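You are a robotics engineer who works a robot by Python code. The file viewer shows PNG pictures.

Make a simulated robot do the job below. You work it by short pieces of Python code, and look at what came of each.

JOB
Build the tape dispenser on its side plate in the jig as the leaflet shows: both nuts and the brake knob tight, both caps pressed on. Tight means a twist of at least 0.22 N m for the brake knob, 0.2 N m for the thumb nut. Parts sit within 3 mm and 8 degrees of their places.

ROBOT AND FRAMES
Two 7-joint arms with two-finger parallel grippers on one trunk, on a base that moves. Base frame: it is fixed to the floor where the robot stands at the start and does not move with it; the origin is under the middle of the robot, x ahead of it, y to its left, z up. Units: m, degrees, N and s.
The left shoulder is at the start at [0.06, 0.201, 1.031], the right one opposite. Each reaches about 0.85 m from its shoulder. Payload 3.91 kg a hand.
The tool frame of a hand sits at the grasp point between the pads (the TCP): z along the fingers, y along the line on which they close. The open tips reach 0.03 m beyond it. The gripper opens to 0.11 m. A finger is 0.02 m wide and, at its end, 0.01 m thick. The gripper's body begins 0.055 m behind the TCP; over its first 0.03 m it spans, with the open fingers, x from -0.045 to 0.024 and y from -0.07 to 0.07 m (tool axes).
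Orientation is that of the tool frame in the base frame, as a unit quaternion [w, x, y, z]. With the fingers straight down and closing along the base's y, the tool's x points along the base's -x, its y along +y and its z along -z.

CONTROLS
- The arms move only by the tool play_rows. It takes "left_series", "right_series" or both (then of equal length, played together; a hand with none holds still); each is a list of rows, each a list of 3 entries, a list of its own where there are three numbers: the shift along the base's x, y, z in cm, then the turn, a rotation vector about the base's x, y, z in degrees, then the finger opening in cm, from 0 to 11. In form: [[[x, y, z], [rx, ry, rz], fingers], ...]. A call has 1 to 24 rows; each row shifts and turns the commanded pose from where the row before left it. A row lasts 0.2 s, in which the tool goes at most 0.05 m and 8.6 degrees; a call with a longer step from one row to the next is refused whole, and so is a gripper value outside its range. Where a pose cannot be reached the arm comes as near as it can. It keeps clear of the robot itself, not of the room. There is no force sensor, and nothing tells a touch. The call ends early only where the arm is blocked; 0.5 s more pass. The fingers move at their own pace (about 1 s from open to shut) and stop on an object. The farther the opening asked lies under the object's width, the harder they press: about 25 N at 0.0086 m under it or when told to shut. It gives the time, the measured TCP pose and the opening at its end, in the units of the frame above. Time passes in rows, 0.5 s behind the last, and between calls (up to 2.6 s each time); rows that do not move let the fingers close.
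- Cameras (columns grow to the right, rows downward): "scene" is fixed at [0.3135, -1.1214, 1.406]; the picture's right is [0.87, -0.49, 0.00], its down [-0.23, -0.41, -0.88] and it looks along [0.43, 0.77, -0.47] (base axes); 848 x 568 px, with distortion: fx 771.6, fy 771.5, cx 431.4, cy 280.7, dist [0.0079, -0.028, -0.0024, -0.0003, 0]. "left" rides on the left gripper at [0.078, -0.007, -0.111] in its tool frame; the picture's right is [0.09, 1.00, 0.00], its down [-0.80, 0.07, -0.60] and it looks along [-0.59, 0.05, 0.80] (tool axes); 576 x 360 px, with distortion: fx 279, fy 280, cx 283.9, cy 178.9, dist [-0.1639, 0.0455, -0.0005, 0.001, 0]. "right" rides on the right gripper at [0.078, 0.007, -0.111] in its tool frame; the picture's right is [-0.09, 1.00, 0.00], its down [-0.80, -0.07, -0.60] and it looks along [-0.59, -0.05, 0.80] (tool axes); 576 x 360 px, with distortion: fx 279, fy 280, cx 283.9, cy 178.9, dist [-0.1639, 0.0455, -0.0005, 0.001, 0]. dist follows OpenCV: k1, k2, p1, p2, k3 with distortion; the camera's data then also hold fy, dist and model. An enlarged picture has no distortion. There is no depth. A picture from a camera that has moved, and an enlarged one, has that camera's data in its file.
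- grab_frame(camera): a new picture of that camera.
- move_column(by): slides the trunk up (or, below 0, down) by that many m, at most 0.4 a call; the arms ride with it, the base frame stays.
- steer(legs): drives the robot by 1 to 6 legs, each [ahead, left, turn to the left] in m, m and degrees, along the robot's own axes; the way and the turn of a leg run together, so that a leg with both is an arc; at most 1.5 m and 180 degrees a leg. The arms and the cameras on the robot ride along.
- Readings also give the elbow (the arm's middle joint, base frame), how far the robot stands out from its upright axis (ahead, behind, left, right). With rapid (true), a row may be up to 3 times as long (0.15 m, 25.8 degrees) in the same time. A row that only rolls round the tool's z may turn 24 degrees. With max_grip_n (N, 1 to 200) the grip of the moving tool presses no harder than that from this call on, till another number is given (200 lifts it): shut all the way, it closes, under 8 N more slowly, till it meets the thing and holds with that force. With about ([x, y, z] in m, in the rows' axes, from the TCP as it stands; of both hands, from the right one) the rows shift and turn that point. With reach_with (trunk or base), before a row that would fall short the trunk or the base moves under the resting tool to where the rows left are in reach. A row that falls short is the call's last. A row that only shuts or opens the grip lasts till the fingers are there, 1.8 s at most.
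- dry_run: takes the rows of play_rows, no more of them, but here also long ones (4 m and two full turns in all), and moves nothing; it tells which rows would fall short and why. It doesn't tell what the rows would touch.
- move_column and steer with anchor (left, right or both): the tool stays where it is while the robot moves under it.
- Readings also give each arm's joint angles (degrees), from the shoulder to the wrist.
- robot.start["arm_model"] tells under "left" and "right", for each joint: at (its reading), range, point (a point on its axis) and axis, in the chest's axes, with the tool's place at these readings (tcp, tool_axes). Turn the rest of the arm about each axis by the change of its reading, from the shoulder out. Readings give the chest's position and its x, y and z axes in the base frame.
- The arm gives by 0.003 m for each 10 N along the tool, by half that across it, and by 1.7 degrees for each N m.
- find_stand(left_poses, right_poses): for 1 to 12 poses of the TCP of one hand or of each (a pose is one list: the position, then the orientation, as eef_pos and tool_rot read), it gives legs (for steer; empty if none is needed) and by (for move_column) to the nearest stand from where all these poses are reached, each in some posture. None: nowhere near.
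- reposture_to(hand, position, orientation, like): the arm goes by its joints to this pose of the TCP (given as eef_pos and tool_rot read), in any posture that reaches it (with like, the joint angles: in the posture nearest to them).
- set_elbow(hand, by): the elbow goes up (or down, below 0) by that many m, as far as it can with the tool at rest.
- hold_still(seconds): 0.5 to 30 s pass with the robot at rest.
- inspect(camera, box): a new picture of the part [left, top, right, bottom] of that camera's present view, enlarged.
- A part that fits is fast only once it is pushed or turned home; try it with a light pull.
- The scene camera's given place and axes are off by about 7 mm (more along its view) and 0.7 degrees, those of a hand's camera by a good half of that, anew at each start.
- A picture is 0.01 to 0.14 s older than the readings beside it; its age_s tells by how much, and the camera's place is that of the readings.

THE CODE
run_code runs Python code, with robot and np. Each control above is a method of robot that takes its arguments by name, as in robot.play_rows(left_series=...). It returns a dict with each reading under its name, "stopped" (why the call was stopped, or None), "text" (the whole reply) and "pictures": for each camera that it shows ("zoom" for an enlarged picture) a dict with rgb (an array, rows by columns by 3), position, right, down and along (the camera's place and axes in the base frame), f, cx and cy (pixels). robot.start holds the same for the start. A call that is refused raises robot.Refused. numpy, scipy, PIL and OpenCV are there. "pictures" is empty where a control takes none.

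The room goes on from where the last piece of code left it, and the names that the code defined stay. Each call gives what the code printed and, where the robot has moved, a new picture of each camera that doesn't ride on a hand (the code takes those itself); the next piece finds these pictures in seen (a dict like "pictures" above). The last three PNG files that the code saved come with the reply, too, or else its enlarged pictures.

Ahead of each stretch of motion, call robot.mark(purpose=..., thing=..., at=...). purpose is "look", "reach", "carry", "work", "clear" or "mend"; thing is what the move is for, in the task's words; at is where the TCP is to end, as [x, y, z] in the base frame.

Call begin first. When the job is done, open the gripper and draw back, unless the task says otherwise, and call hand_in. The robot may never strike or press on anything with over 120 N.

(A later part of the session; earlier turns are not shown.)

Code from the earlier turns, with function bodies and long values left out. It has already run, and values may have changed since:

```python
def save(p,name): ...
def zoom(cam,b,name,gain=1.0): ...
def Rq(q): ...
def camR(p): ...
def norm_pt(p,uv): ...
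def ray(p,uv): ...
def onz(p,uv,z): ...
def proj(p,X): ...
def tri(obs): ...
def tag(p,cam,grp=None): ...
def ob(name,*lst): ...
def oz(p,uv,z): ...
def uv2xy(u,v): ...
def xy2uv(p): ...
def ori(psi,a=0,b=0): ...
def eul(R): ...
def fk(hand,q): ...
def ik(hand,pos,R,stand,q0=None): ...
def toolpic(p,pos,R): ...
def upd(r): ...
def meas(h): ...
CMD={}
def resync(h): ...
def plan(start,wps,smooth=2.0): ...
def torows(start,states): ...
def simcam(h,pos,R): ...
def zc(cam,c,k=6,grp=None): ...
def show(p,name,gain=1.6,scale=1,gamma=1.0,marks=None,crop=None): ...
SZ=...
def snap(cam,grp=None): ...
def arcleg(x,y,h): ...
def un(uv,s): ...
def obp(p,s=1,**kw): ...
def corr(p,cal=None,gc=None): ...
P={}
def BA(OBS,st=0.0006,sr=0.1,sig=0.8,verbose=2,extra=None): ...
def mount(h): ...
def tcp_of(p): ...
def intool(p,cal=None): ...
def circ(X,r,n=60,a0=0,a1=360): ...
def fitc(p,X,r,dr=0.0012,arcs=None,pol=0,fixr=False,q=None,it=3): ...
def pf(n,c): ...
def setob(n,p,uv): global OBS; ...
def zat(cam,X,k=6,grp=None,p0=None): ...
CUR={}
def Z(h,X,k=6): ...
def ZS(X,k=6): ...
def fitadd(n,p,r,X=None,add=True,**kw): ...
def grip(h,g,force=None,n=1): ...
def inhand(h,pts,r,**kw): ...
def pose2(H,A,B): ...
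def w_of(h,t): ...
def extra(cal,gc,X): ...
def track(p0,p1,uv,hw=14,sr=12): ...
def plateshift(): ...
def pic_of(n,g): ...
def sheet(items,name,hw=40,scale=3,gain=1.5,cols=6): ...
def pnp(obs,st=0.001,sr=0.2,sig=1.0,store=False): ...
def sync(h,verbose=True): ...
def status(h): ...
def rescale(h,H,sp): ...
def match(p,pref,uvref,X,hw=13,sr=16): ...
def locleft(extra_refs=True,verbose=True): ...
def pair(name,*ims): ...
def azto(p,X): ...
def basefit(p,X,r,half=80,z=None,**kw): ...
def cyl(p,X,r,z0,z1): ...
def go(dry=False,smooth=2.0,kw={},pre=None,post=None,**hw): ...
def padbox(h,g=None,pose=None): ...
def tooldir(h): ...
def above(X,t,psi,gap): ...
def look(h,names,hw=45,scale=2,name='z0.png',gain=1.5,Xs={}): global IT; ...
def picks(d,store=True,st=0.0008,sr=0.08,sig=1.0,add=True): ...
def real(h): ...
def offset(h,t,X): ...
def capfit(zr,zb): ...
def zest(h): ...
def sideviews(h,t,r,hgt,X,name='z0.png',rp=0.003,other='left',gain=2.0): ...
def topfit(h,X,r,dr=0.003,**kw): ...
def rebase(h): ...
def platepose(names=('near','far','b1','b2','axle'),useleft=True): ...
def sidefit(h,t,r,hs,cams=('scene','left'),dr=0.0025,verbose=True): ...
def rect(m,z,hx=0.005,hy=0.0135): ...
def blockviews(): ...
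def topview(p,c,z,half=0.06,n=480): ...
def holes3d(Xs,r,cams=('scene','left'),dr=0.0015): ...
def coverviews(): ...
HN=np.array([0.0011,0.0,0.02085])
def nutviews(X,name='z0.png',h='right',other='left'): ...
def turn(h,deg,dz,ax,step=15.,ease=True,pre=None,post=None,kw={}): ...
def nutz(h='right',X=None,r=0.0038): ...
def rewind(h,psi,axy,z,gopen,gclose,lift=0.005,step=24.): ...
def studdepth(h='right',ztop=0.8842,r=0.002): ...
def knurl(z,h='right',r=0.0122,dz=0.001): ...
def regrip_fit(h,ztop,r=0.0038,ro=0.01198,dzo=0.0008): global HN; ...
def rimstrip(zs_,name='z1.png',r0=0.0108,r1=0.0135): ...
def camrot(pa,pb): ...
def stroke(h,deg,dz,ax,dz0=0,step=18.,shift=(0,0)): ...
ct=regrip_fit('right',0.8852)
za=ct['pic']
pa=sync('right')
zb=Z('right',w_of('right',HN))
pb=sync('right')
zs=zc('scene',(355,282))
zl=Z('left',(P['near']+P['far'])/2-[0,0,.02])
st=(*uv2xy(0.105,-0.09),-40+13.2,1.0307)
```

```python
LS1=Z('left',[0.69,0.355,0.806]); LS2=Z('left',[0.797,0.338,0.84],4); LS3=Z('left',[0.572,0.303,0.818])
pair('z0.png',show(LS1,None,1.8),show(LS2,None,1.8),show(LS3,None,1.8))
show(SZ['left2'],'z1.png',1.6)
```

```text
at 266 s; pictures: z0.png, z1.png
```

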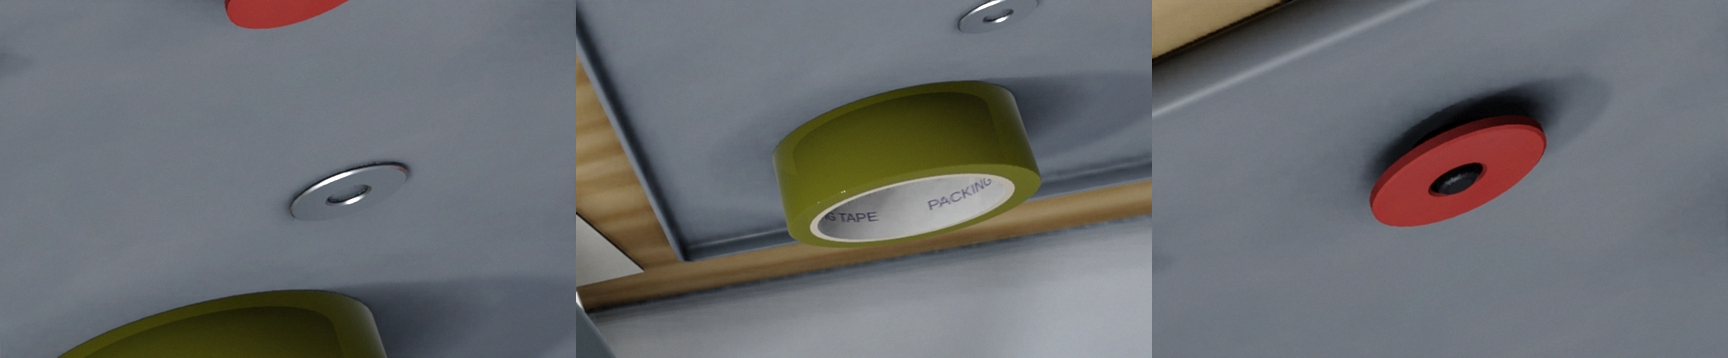

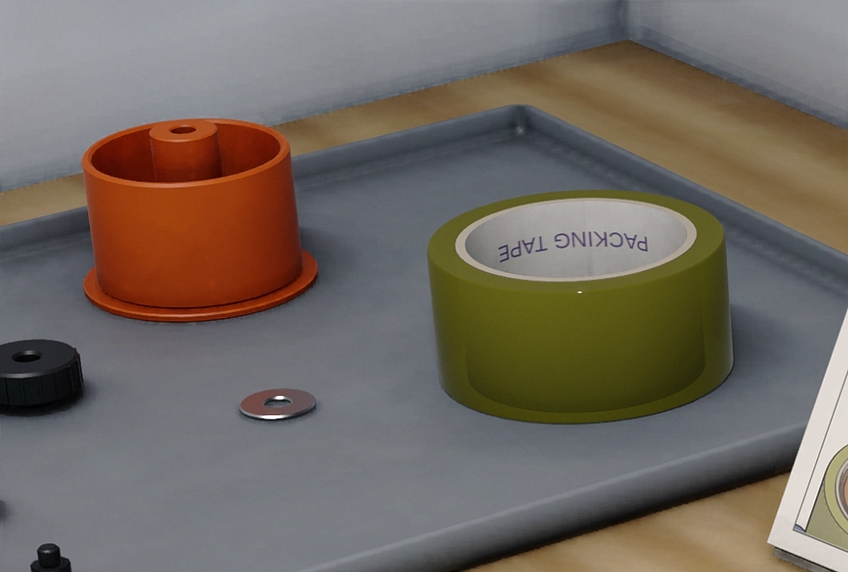

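```python
s2,s1=SZ['left2'],SZ['left1']
X,e=tri([(corr(s2),(277,403)),(corr(LS1),(350,192))]); print('steel',X,e); P['steel']=X
X,e=tri([(corr(s1),(339,353)),(corr(LS3),(306,178))]); print('red',X,e); P['red']=X
X,e=tri([(corr(s2),(576,238)),(corr(LS2),(337,208))]); print('tape',X,e); P['tape']=X
mk=[]
for n,p_,X,r_,arc in [('tape outer',s2,P['tape'],0.051,None),('tape core',s2,P['tape'],0.038,None),('tape outer L',LS2,P['tape'],0.051,None),('tape core L',LS2,P['tape'],0.038,None),('steel',s2,P['steel'],0.0135,None),('steel L',LS1,P['steel'],0.0135,None),('red',s1,P['red'],0.016,None),('white',s1,P['white']-[0,0,.002],0.0175,None),('knob',s1,P['knob'],0.0175,None),('hub rim',s2,P['hub']-[0,0,.003],0.038,None),('hub boss',s2,P['hub'],0.0125,None)]:
    c_=fitc(p_,X,r_,dr=0.003,it=4); pf(n,c_)
    if p_ is s2: mk.append(c_['ring'])
for n,X,r_ in [('hub flange',P['hub'],0.044),('tape foot',P['tape'],0.051)]:
    c_=basefit(s2,X,r_,dr=0.004,it=4); pf(n,c_); mk.append(c_['ring'])
show(s2,'z1.png',1.6,marks=mk)
```

```text
steel [0.6952 0.3437 0.8055] [np.float64(0.00021211268753563157), np.float64(0.00021211268753566632)]
red [0.5749 0.3008 0.8158] [np.float64(0.0002446419798236051), np.float64(0.0002446419798235934)]
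tape [0.8021 0.33   0.851 ] [np.float64(7.714262509381815e-05), np.float64(7.714262509369023e-05)]
tape outer [0.8018 0.3292 0.851 ] dia mm 100.97 mad 0.162
tape core [0.802  0.3299 0.851 ] dia mm 82.76 mad 0.178
tape outer L [0.8024 0.327  0.851 ] dia mm 101.46 mad 0.323
tape core L [0.8041 0.3296 0.851 ] dia mm 79.51 mad 0.298
steel [0.6955 0.3442 0.8055] dia mm 26.06 mad 0.186
steel L [0.6953 0.3433 0.8055] dia mm 26.51 mad 0.226
red [0.5748 0.3011 0.8158] dia mm 30.3 mad 0.196
white [0.5603 0.3666 0.8161] dia mm 32.27 mad 0.214
knob [0.6228 0.3885 0.8202] dia mm 34.37 mad 0.261
hub rim [0.7091 0.4827 0.8572] dia mm 72.83 mad 0.291
hub boss [0.7082 0.4798 0.8602] dia mm 24.52 mad 0.225
hub flange [0.707  0.4743 0.8045] dia mm 82.93 mad 0.212
tape foot [0.8011 0.3263 0.8045] dia mm 101.85 mad 0.15
at 266 s; pictures: z1.png
```

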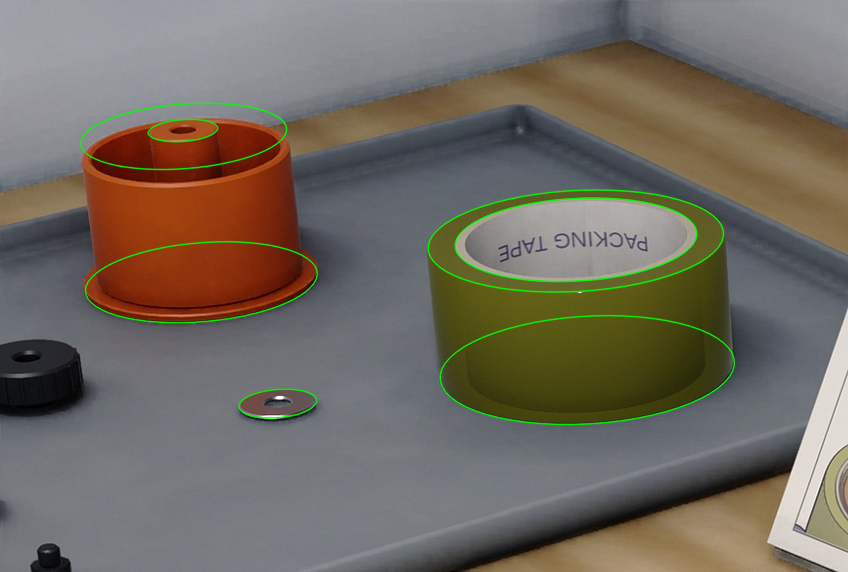

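```python
robot.mark(purpose='reach',thing='large white washer',at=[0.56,0.367,0.845])
leg=arcleg(st[0],st[1],st[2]); print(leg)
r=upd(robot.steer(legs=[leg])); print(r['text'])
for h in ['left','right']:
    p=snap(h); a,R=tcp_of(p); m,Rm=meas(h); g=CMD[h][6]; CMD[h]=np.r_[(a+m+[0,0,.0006])/2,eul(R),g]; sync(h)
show(CUR['left'],'z0.png',1.3); show(CUR['right'],'z1.png',1.3)
```

```text
[0.02360161170196384, 0.4530066056762033, -86.6]
time_s: 270.4
left_eef_pos: [0.6882, -0.1589, 1.0401]
left_tool_rot: [0.149, 0.828, 0.474, -0.261]
left_opening: 0.11
left_joint angles: [17.4, 33.9, 22.2, 73.3, 2.9, 75.6, -91.2]
left_elbow: [0.5063, 0.13, 1.276]
right_eef_pos: [0.2322, -0.5738, 1.0484]
right_tool_rot: [0.002, 0.758, 0.653, 0.001]
right_opening: 0.0298
right_joint angles: [-67.3, 16.7, -104.4, 103.2, 0.3, 68.7, 34.0]
right_elbow: [0.1046, -0.3103, 1.3656]
trunk travel left (down, up): [-0.475, 0.115]
robot x, y, heading: [0.1294, -0.0627, -28.3]
stands out: [0.61, 0.287, 0.422, 0.452]
chest position: [0.1292, -0.0643, 1.0306]
chest axes: [[0.8794, -0.4762, -0.0017], [0.4762, 0.8794, 0.0002], [0.0014, -0.001, 1.0]]
cut short: leg 1
L73 cmd [ 0.6882 -0.1583  1.0402] [-120.4  -35.1   -0. ] | cam-cmd [ 0.   0.6 -0.5] [0. 0. 0.] | read-cmd [-0.  -0.6 -0.1] [ 0.01  0.16 -0.02] | g 0.11 q7 -91.2 t 270.4
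R98 cmd [ 0.2325 -0.5732  1.0493] [-98.6  -0.2   0.2] | cam-cmd [0.3 0.6 0.3] [0. 0. 0.] | read-cmd [-0.3 -0.6 -0.9] [0.08 0.11 0.03] | g 0.0298 q7 34.0 t 270.4
at 270 s; pictures: scene, z0.png, z1.png
```

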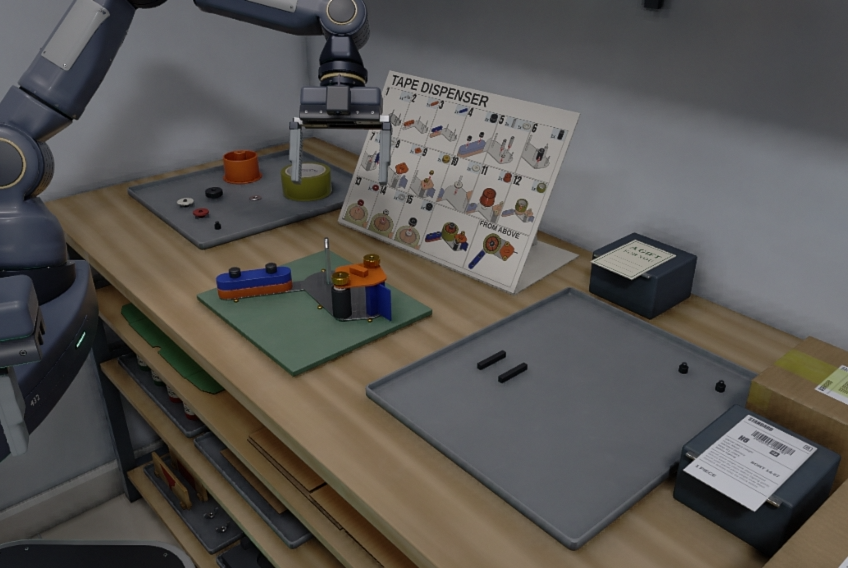

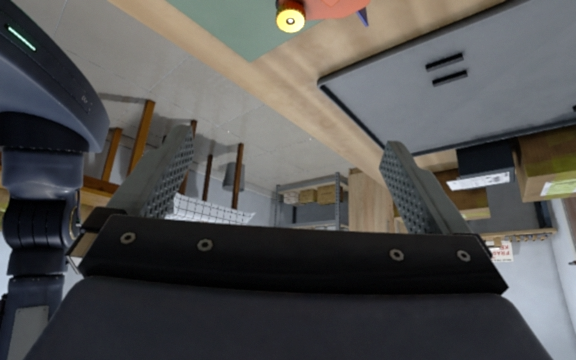

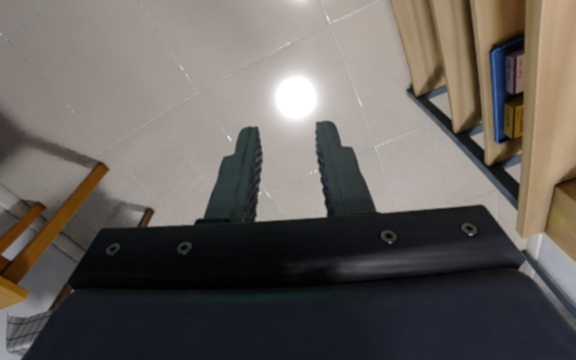

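```python
P['white']=np.array([0.5603,0.3666,0.816]); c=P['white']; tgt=[c[0],c[1],0.845]
robot.mark(purpose='reach',thing='large white washer',at=tgt)
w=[dict(p=[c[0]+0.006,c[1]-0.03,0.93],psi=-20,a=0,b=0,g=0.048),dict(p=[c[0],c[1],0.895]),dict(p=tgt,v=0.013)]
go(dry=True,left=w); go(left=w)
p=sync('left')
ct=topfit('left',c,0.016,pol=-1,arcs=[(90,270)],dr=0.005); cf=fitc(ct['pic'],ct['X'],0.016,dr=0.0008,q=intool(ct['pic']),pol=-1,arcs=[(80,280)]); pf('free',cf)
zs=ZS(c+[0,0,.01])
pair('z0.png',show(ct['pic'],None,1.2,marks=[ct['ring']]),show(zs,None,1.8,2,marks=[proj(corr(zs),b) for b in padbox('left')]+[proj(corr(zs),circ(c,.016))],crop=[290,210,560,390]))
show(p,'z1.png',1.3,1.5)
```

```text
21 rows; every row is in reach
L74 cmd [0.5603 0.3666 0.845 ] [-20.   0.   0.] | cam-cmd [ 1.3 -0.2  1.9] [0.06 0.07 0.28] | read-cmd [ 1.6 -0.6  0.6] [0.19 0.27 0.19] | g 0.048 q7 -63.3 t 275.9
in tool mm [ 0.88  3.42 30.57] mad 0.059
free [0.0007 0.0035 0.0306] dia mm 31.74 mad 0.046
at 276 s; pictures: scene, z0.png, z1.png
```

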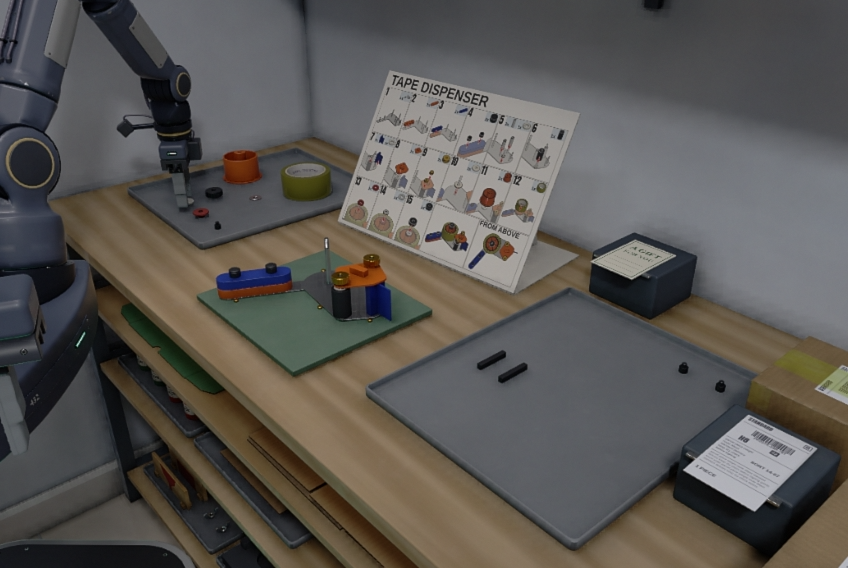

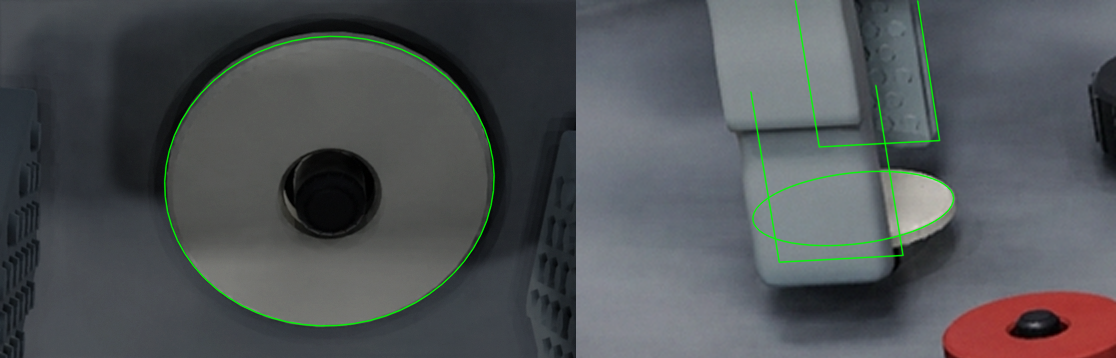

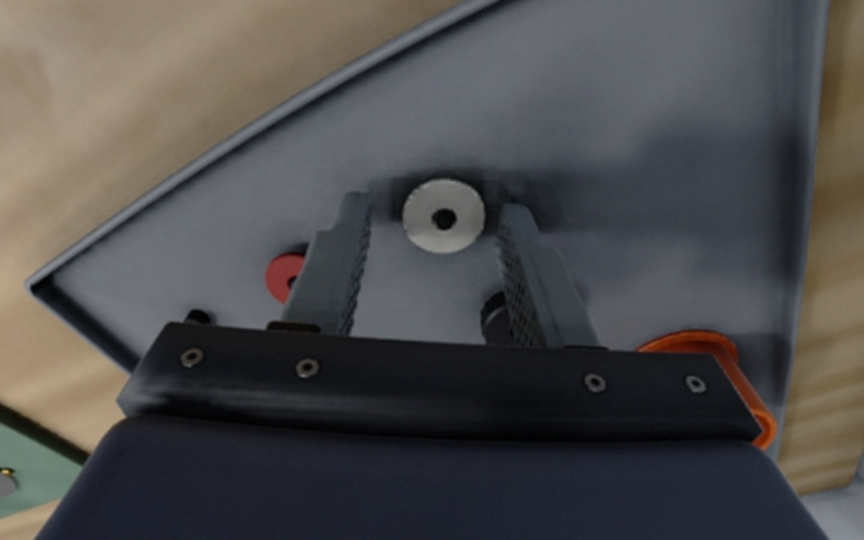

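```python
go(smooth=0,left=[dict(dp=tooldir('left')@[0,0.0030,0.0055],g=0.041,n=2)],post=0.020)
p=sync('left'); c=w_of('left',[0,0,0])*[1,1,0]+[0,0,0.8149]
ct=topfit('left',c,0.016,pol=-1,arcs=[(115,245)],dr=0.003); q=intool(ct['pic'])
cf=fitc(ct['pic'],ct['X'],0.016,dr=0.0008,q=q,pol=-1,arcs=[(110,250),(-50,50)]); pf('outer',cf)
ci=fitc(ct['pic'],ct['X'],0.0048,dr=0.0008,q=q,pol=1); pf('bore',ci)
zs=ZS(c+[0,0,.01])
pair('z0.png',show(ct['pic'],None,1.6,marks=[ct['ring'],ci['ring']]),show(zs,None,1.8,2,crop=[290,210,560,390]))
```

```text
L75 cmd [0.5613 0.3694 0.8395] [-20.   0.   0.] | cam-cmd [ 0.6 -1.5  0.3] [ 0.18 -0.12  0.  ] | read-cmd [ 0.3 -1.7  0.8] [0.08 0.02 0.11] | g 0.0308 q7 -64.4 t 277.4
in tool mm [-0.25 -0.17 25.43] mad 0.029
outer [ 0.0002 -0.0002  0.0254] dia mm 32.72 mad 0.062
bore [-0.0006  0.0002  0.0254] dia mm 9.76 mad 0.083
at 277 s; pictures: scene, z0.png
```

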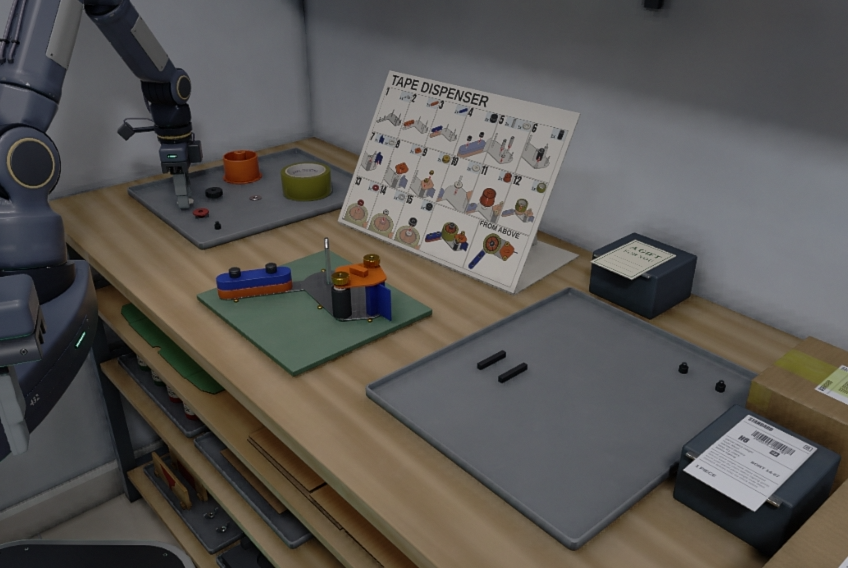

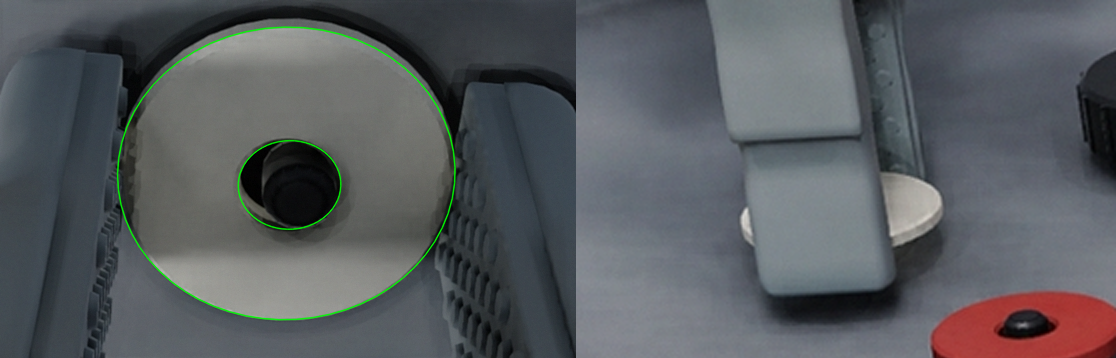

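```python
HC=np.array([-0.0003,-0.0001,0.028])
tgt=above(P['axle'],HC,-20,0.012); print(tgt)
robot.mark(purpose='carry',thing='large white washer',at=[tgt[0],tgt[1],0.849])
go(left=[dict(dp=[0,0,0.012],v=0.007),dict(z=0.89,v=0.03),dict(p=[0.58,0.30,0.945]),dict(p=[tgt[0],tgt[1],0.965]),dict(p=tgt,v=0.011)])
p=sync('left')
look('left',['axle','br1','br2','br4','br5','far','near','cL'],hw=45,name='z1.png')
z=Z('left',w_of('left',HC)); q=intool(z); pair('z0.png',show(z,None,1.4,marks=[proj(q,circ(HC-[0,0,.0026],.016))]),show(p,None,1.3))
```

```text
[ 0.6855 -0.0857  0.9344]
L76 cmd [ 0.6855 -0.0857  0.9344] [-20.   0.   0.] | cam-cmd [-1.4 -2.9 -0.7] [ 0.21 -0.07  0.04] | read-cmd [-0.1 -2.7 -2. ] [0.08 0.02 0.11] | g 0.0308 q7 24.3 t 281.7
tile 180 px; marks at 90
at 282 s; pictures: scene, z1.png, z0.png
```

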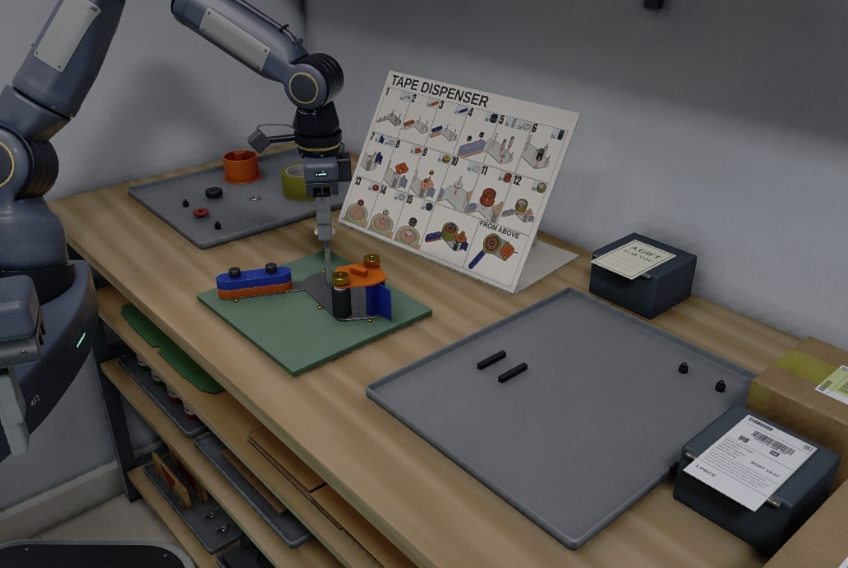

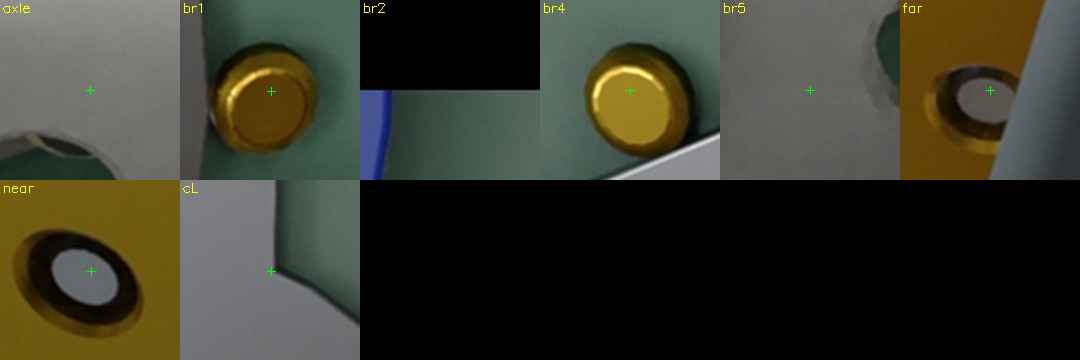

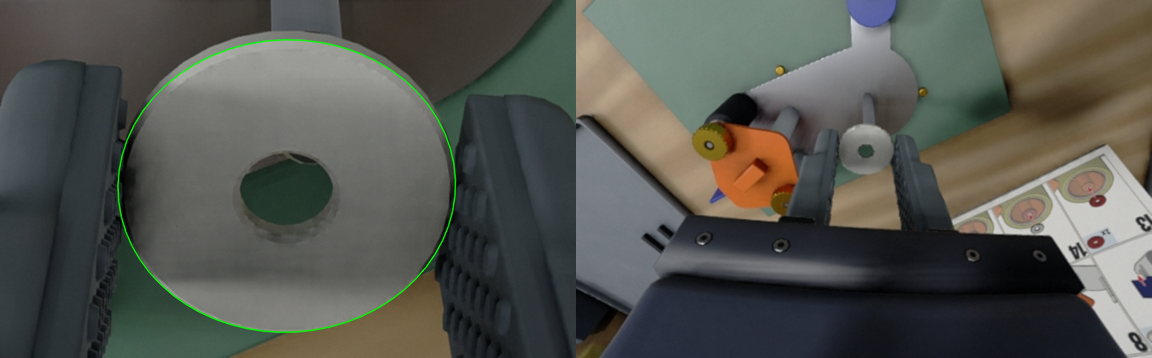

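```python
picks(dict(br1=(267,105),br4=(634,107),far=(986,102),near=(85,277),cL=(274,272)),add=False,st=0.001,sr=0.1)
d=offset('left',HC,P['axle'])
def sceneview(h,t,r,hgt,X,rp=0.0027,half=110,scale=2,gain=2.0):
    a,R=real(h); B=a+R@t; z=ZS((B+X)/2); uv=proj(corr(z),(B+X)/2)[0].astype(int)
    return show(z,None,gain,scale,marks=[proj(corr(z),circ(B,r)),proj(corr(z),circ(B+[0,0,hgt],r)),proj(corr(z),circ(X,rp)),proj(corr(z),[X,X-[0,0,.03]])],crop=[uv[0]-half,uv[1]-90,uv[0]+half,uv[1]+90])
pair('z0.png',sceneview('left',HC,0.016,0.0026,P['axle']))
```

```text
L76 shift mm [ 0.17  0.2  -0.38] rot deg [-0.01  0.18  0.01] sd [0.32 0.37 0.2 ] [0.08 0.08 0.06] res [ 2.4 -1.8 -2.2 -3.8  0.2 -0.6  1.1  1.4 -1.5  4.2]
real-cmd [-1.6 -2.7 -1.3] [-19.78   0.09  -0.03] | part - target mm [-1.65 -2.73 10.72]
at 282 s; pictures: z0.png
```

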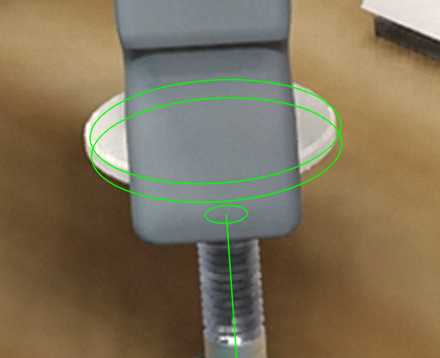

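```python
go(smooth=1.0,left=[dict(dp=[0.0018,0.0021,-0.0075],v=0.004)])
p=sync('left')
def thru(h,t,ztop,rb,rp=0.0027,X=None,gain=1.6):
    z=Z(h,w_of(h,t)); q=intool(z); hs=zest(h)-ztop; uv=proj(q,t)[0].astype(int)
    print('pin top at tool z mm',round(hs*1000,1))
    return show(z,None,gain,2,marks=[proj(q,circ([t[0],t[1],hs],rp))],crop=[uv[0]-110,uv[1]-110,uv[0]+110,uv[1]+70])
pair('z0.png',thru('left',HC,0.8945,0.0045),sceneview('left',HC,0.016,0.0026,P['axle'])); d=offset('left',HC,P['axle'])
```

```text
L77 cmd [ 0.6873 -0.0836  0.9269] [-20.   0.   0.] | cam-cmd [-2.2 -1.1 -1.6] [ 0.25 -0.1  -0.02] | read-cmd [-1.3 -2.3 -2.6] [0.08 0.02 0.11] | g 0.0308 q7 24.0 t 282.6
pin top at tool z mm 30.6
real-cmd [-2.2 -1.1 -1.6] [-19.75  -0.1   -0.02] | part - target mm [-0.35  0.99  2.88]
at 283 s; pictures: scene, z0.png
```

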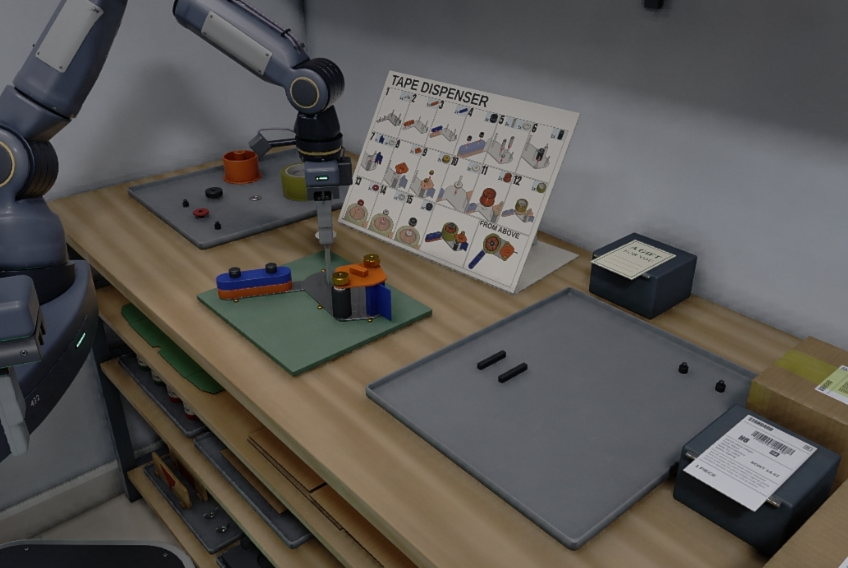

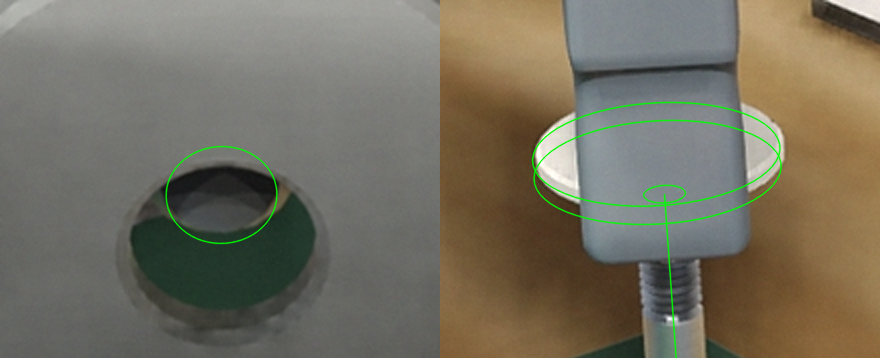

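```python
import inspect as _i
print(CMD, HC, P['axle'])
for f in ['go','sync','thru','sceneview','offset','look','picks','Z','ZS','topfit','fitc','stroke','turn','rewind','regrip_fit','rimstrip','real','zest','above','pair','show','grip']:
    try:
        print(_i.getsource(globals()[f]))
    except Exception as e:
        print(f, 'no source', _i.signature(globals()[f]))
from PIL import Image
Image.fromarray(seen['scene']['rgb']).save('z0.png')
```

```text
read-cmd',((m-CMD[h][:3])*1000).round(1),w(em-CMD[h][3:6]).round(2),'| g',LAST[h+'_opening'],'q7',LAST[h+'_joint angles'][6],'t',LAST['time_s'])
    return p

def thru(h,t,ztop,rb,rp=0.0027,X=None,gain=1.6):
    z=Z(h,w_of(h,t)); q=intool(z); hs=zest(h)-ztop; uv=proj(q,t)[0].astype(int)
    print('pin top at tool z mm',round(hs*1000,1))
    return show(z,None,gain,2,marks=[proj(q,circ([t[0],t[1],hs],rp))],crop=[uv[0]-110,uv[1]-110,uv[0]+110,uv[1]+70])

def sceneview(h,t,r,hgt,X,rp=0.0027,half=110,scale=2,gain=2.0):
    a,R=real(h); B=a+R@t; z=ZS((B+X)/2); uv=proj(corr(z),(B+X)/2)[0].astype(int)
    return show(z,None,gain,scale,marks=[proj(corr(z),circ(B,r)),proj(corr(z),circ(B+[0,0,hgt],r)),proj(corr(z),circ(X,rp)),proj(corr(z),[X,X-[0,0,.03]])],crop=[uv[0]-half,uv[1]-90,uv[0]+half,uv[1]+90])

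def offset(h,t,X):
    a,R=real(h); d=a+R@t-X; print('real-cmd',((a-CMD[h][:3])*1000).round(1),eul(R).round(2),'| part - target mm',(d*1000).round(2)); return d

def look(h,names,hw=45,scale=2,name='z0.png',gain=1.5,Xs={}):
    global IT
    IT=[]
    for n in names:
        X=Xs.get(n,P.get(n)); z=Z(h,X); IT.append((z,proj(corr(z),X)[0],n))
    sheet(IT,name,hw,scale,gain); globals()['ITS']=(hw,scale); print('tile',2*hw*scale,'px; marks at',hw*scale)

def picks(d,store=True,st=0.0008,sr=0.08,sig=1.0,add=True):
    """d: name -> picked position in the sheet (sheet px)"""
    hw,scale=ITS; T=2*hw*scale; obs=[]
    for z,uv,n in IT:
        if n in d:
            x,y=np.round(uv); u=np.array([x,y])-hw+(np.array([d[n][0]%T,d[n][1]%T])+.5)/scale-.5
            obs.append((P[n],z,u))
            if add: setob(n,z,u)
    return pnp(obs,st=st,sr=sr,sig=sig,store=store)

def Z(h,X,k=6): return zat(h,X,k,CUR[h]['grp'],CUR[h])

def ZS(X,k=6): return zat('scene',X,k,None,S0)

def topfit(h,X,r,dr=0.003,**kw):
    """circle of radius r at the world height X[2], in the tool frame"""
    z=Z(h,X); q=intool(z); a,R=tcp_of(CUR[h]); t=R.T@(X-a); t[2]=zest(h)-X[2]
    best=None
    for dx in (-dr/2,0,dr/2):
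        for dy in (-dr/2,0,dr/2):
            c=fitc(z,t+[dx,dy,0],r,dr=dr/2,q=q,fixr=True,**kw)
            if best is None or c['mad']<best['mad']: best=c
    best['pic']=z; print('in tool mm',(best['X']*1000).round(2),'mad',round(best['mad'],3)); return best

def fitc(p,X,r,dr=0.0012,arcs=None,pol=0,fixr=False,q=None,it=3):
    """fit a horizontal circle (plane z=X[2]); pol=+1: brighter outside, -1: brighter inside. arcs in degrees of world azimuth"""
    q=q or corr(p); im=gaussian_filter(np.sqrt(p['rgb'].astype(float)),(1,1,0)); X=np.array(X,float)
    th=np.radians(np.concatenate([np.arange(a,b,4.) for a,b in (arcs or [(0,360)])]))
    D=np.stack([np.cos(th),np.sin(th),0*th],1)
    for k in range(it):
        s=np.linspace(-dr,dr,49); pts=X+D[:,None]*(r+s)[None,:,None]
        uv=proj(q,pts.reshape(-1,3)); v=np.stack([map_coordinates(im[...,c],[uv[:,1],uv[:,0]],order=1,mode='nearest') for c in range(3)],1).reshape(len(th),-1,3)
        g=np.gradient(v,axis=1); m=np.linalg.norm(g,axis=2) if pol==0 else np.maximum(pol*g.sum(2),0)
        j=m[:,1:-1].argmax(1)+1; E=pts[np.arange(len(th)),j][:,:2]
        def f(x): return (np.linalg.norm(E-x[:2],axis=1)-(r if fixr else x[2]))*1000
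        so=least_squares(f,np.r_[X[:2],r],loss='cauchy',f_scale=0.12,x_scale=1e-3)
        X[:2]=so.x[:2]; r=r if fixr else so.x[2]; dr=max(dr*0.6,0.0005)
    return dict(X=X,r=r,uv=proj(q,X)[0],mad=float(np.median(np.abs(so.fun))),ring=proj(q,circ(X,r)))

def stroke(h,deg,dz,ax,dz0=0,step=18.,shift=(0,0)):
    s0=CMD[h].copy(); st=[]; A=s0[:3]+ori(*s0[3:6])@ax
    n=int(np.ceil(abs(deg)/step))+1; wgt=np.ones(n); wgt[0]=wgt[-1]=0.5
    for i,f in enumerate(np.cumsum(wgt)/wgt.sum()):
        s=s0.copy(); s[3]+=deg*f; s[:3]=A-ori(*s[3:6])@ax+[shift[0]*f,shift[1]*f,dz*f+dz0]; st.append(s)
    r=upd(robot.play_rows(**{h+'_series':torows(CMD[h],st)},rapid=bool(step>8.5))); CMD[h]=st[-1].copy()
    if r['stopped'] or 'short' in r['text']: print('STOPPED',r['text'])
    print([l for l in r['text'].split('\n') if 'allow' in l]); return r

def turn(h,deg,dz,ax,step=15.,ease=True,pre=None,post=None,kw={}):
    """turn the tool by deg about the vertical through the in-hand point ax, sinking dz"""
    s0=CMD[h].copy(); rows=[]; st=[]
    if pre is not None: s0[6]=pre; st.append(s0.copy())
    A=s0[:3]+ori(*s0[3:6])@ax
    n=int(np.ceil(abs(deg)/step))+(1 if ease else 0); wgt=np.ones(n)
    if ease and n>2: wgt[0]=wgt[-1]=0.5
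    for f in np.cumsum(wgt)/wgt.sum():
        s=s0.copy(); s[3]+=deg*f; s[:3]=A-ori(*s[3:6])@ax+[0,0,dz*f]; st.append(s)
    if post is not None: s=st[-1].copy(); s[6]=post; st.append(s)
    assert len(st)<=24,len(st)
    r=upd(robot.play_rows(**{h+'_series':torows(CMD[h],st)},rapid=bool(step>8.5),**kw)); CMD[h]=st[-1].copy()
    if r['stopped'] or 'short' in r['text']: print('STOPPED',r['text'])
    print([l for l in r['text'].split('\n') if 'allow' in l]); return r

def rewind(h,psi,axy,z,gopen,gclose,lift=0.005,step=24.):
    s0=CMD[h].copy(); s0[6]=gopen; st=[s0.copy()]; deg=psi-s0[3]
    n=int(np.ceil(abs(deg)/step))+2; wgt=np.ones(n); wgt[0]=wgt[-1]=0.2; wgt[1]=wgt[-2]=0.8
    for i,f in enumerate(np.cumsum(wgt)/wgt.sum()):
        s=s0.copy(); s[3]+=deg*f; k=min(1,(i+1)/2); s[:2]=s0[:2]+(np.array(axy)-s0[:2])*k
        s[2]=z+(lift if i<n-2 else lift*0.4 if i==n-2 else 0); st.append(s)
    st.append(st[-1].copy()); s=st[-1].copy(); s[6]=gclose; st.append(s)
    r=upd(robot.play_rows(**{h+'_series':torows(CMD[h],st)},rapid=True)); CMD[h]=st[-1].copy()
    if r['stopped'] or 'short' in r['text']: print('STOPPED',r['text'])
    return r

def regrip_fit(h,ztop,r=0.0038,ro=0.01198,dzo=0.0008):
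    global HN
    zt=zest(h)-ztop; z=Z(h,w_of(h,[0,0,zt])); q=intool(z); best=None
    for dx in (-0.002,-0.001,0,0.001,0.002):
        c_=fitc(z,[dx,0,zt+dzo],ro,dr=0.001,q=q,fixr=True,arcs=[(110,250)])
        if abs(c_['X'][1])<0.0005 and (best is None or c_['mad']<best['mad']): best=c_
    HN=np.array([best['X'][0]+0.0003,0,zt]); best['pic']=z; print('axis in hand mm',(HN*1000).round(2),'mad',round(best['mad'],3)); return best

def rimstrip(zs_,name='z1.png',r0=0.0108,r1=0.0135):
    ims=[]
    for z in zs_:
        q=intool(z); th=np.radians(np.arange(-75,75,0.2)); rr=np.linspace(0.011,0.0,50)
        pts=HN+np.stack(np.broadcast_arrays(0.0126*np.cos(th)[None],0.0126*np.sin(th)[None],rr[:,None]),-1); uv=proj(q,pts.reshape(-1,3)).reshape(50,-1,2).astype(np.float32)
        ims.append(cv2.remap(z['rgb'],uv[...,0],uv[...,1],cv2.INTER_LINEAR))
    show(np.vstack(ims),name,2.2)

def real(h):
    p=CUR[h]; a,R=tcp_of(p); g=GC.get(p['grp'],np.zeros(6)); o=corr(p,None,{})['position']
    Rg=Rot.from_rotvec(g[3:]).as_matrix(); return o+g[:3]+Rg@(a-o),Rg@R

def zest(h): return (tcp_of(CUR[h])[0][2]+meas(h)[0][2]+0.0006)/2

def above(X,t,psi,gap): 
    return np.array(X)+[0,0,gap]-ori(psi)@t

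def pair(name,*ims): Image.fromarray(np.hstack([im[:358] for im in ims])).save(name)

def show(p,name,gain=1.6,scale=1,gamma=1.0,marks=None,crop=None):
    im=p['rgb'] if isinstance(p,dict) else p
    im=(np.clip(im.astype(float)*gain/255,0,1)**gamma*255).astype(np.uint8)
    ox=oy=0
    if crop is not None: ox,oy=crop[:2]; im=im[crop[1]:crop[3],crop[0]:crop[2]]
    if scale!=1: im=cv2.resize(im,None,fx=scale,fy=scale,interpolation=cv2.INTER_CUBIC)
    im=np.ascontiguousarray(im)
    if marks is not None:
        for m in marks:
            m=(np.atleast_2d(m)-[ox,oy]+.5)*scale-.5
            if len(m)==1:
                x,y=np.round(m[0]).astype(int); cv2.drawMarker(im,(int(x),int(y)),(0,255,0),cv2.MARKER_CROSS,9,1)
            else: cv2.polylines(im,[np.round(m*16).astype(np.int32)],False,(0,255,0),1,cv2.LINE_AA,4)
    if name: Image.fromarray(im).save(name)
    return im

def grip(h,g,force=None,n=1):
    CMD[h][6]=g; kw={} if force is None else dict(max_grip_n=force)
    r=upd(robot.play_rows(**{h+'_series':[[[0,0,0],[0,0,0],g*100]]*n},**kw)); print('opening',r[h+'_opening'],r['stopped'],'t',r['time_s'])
at 283 s; pictures: z0.png
```

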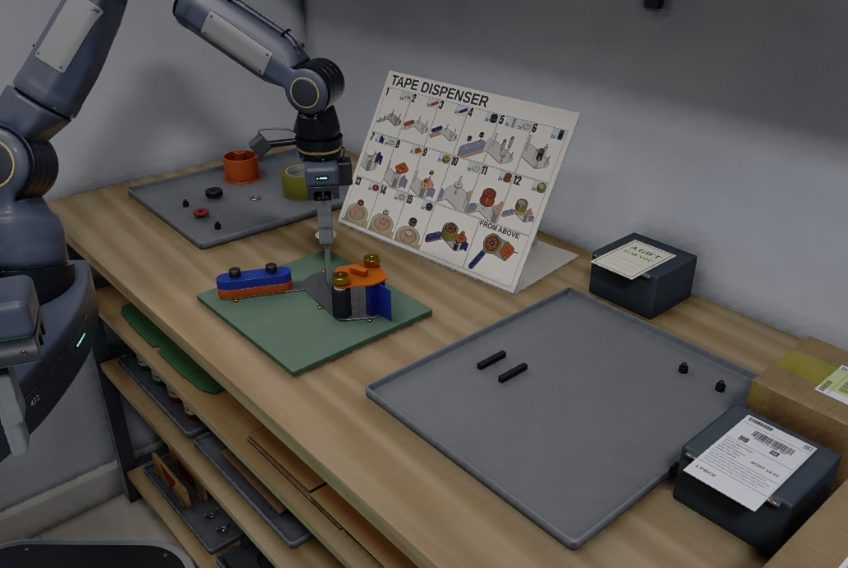

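```python
print(CMD, HC, P['axle'])
z=ZS(P['axle']-[0,0,0.03]); show(z,'z0.png',1.8)
```

```text
{'left': array([  0.6873,  -0.0836,   0.9269, -20.    ,   0.    ,   0.    ,   0.02  ]), 'right': array([  0.2325,  -0.5732,   1.0493, -98.5875,  -0.1764,   0.2149,   0.03  ])} [-0.0003 -0.0001  0.028 ] [ 0.6857 -0.0859  0.8944]
at 283 s; pictures: z0.png
```

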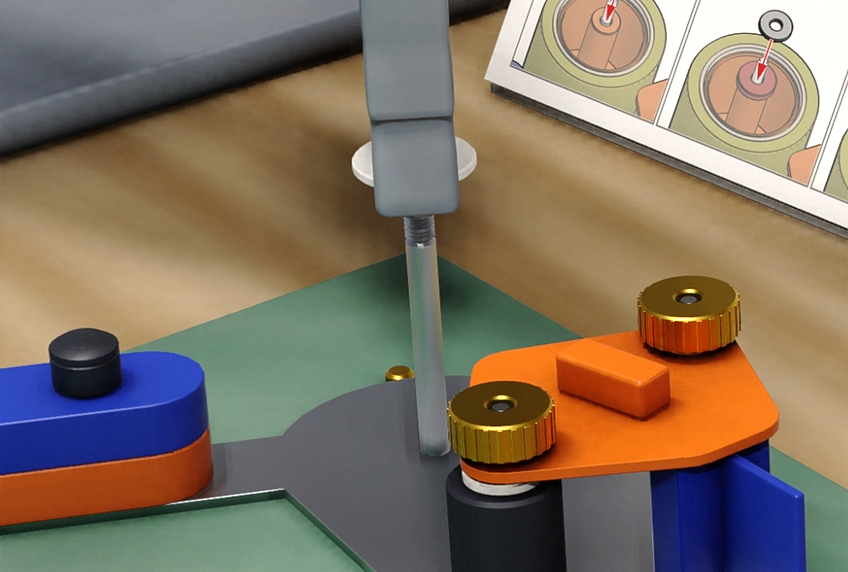

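```python
robot.mark(purpose='carry',thing='large white washer',at=[0.6857,-0.0858,0.849])
go(left=[dict(dp=[0,0,-0.010],v=0.0025)])
sync('left')
pair('z0.png',thru('left',HC,0.8945,0.0045),sceneview('left',HC,0.016,0.0026,P['axle']))
```

```text
L78 cmd [ 0.6873 -0.0836  0.9169] [-20.   0.   0.] | cam-cmd [-0.4 -1.1 -1.5] [ 0.18 -0.17  0.  ] | read-cmd [-1.5 -1.5 -2.3] [0.08 0.02 0.11] | g 0.0308 q7 24.1 t 284.2
pin top at tool z mm 20.8
at 284 s; pictures: scene, z0.png
```

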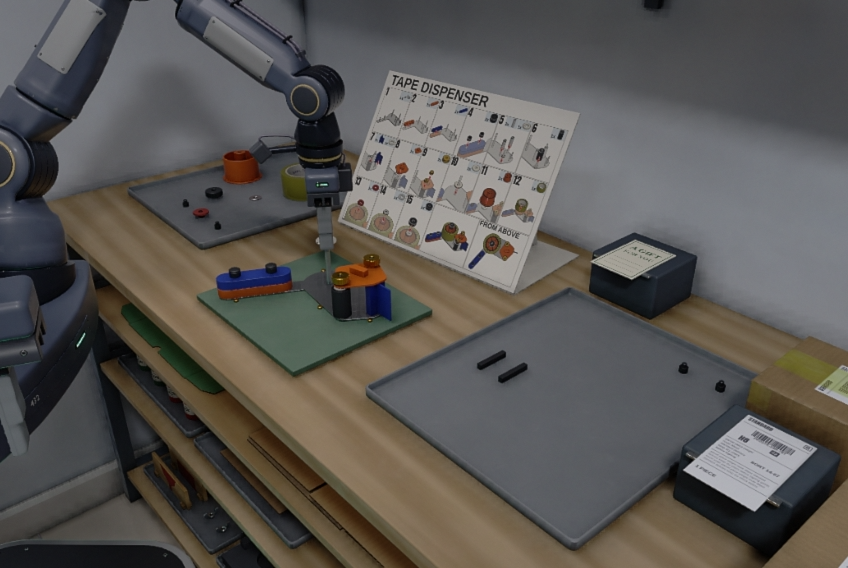

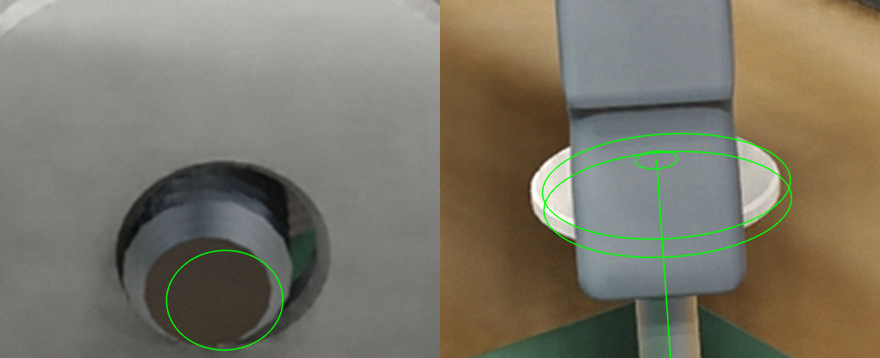

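```python
c=CMD['left']
go(left=[dict(p=[c[0]-0.0001,c[1]-0.0004,0.860],v=0.012),dict(z=0.8495,v=0.004)])
sync('left')
print(zest('left'))
z1=Z('left',w_of('left',HC),k=3); z2=ZS(np.r_[P['axle'][:2],0.825])
pair('z0.png',show(z1,None,1.6),show(z2,None,2.0,1,crop=[200,100,650,460]))
```

```text
L79 cmd [ 0.6872 -0.084   0.8495] [-20.   0.   0.] | cam-cmd [-0.3 -1.1 -0.4] [ 0.21 -0.18 -0.08] | read-cmd [-0.5 -2.5 -0.6] [ 0.08 -0.09  0.13] | g 0.0308 q7 26.0 t 286.4
0.8493195498808963
at 286 s; pictures: scene, z0.png
```

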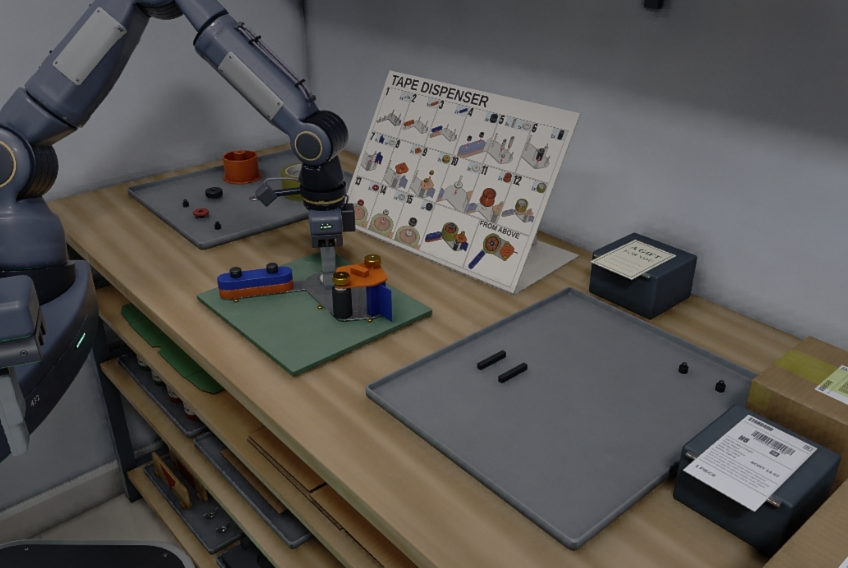

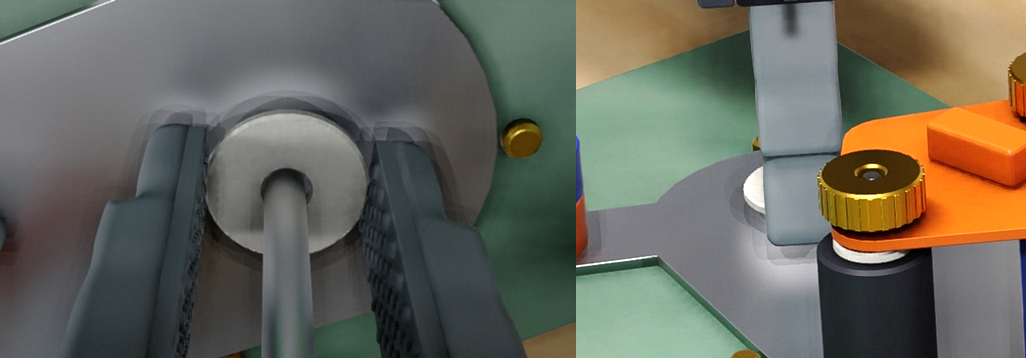

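```python
z=ZS(np.r_[P['hub'][:2],0.83]); show(z,'z0.png',2.0)
z=zc('scene',(490,205),6); show(z,'z1.png',1.5)
z=zc('scene',(395,222),6); show(z,'z2.png',1.5)
print(P['hub'])
go(dry=True,left=[dict(z=0.94,v=0.03),dict(p=[0.705,0.44,0.94],g=0.095,v=0.05),dict(p=[0.708,0.479,0.91]),dict(z=0.856)])
```

```text
[0.7087 0.4794 0.8602]
18 rows; every row is in reach
at 286 s; pictures: scene, z0.png, z1.png, z2.png
```

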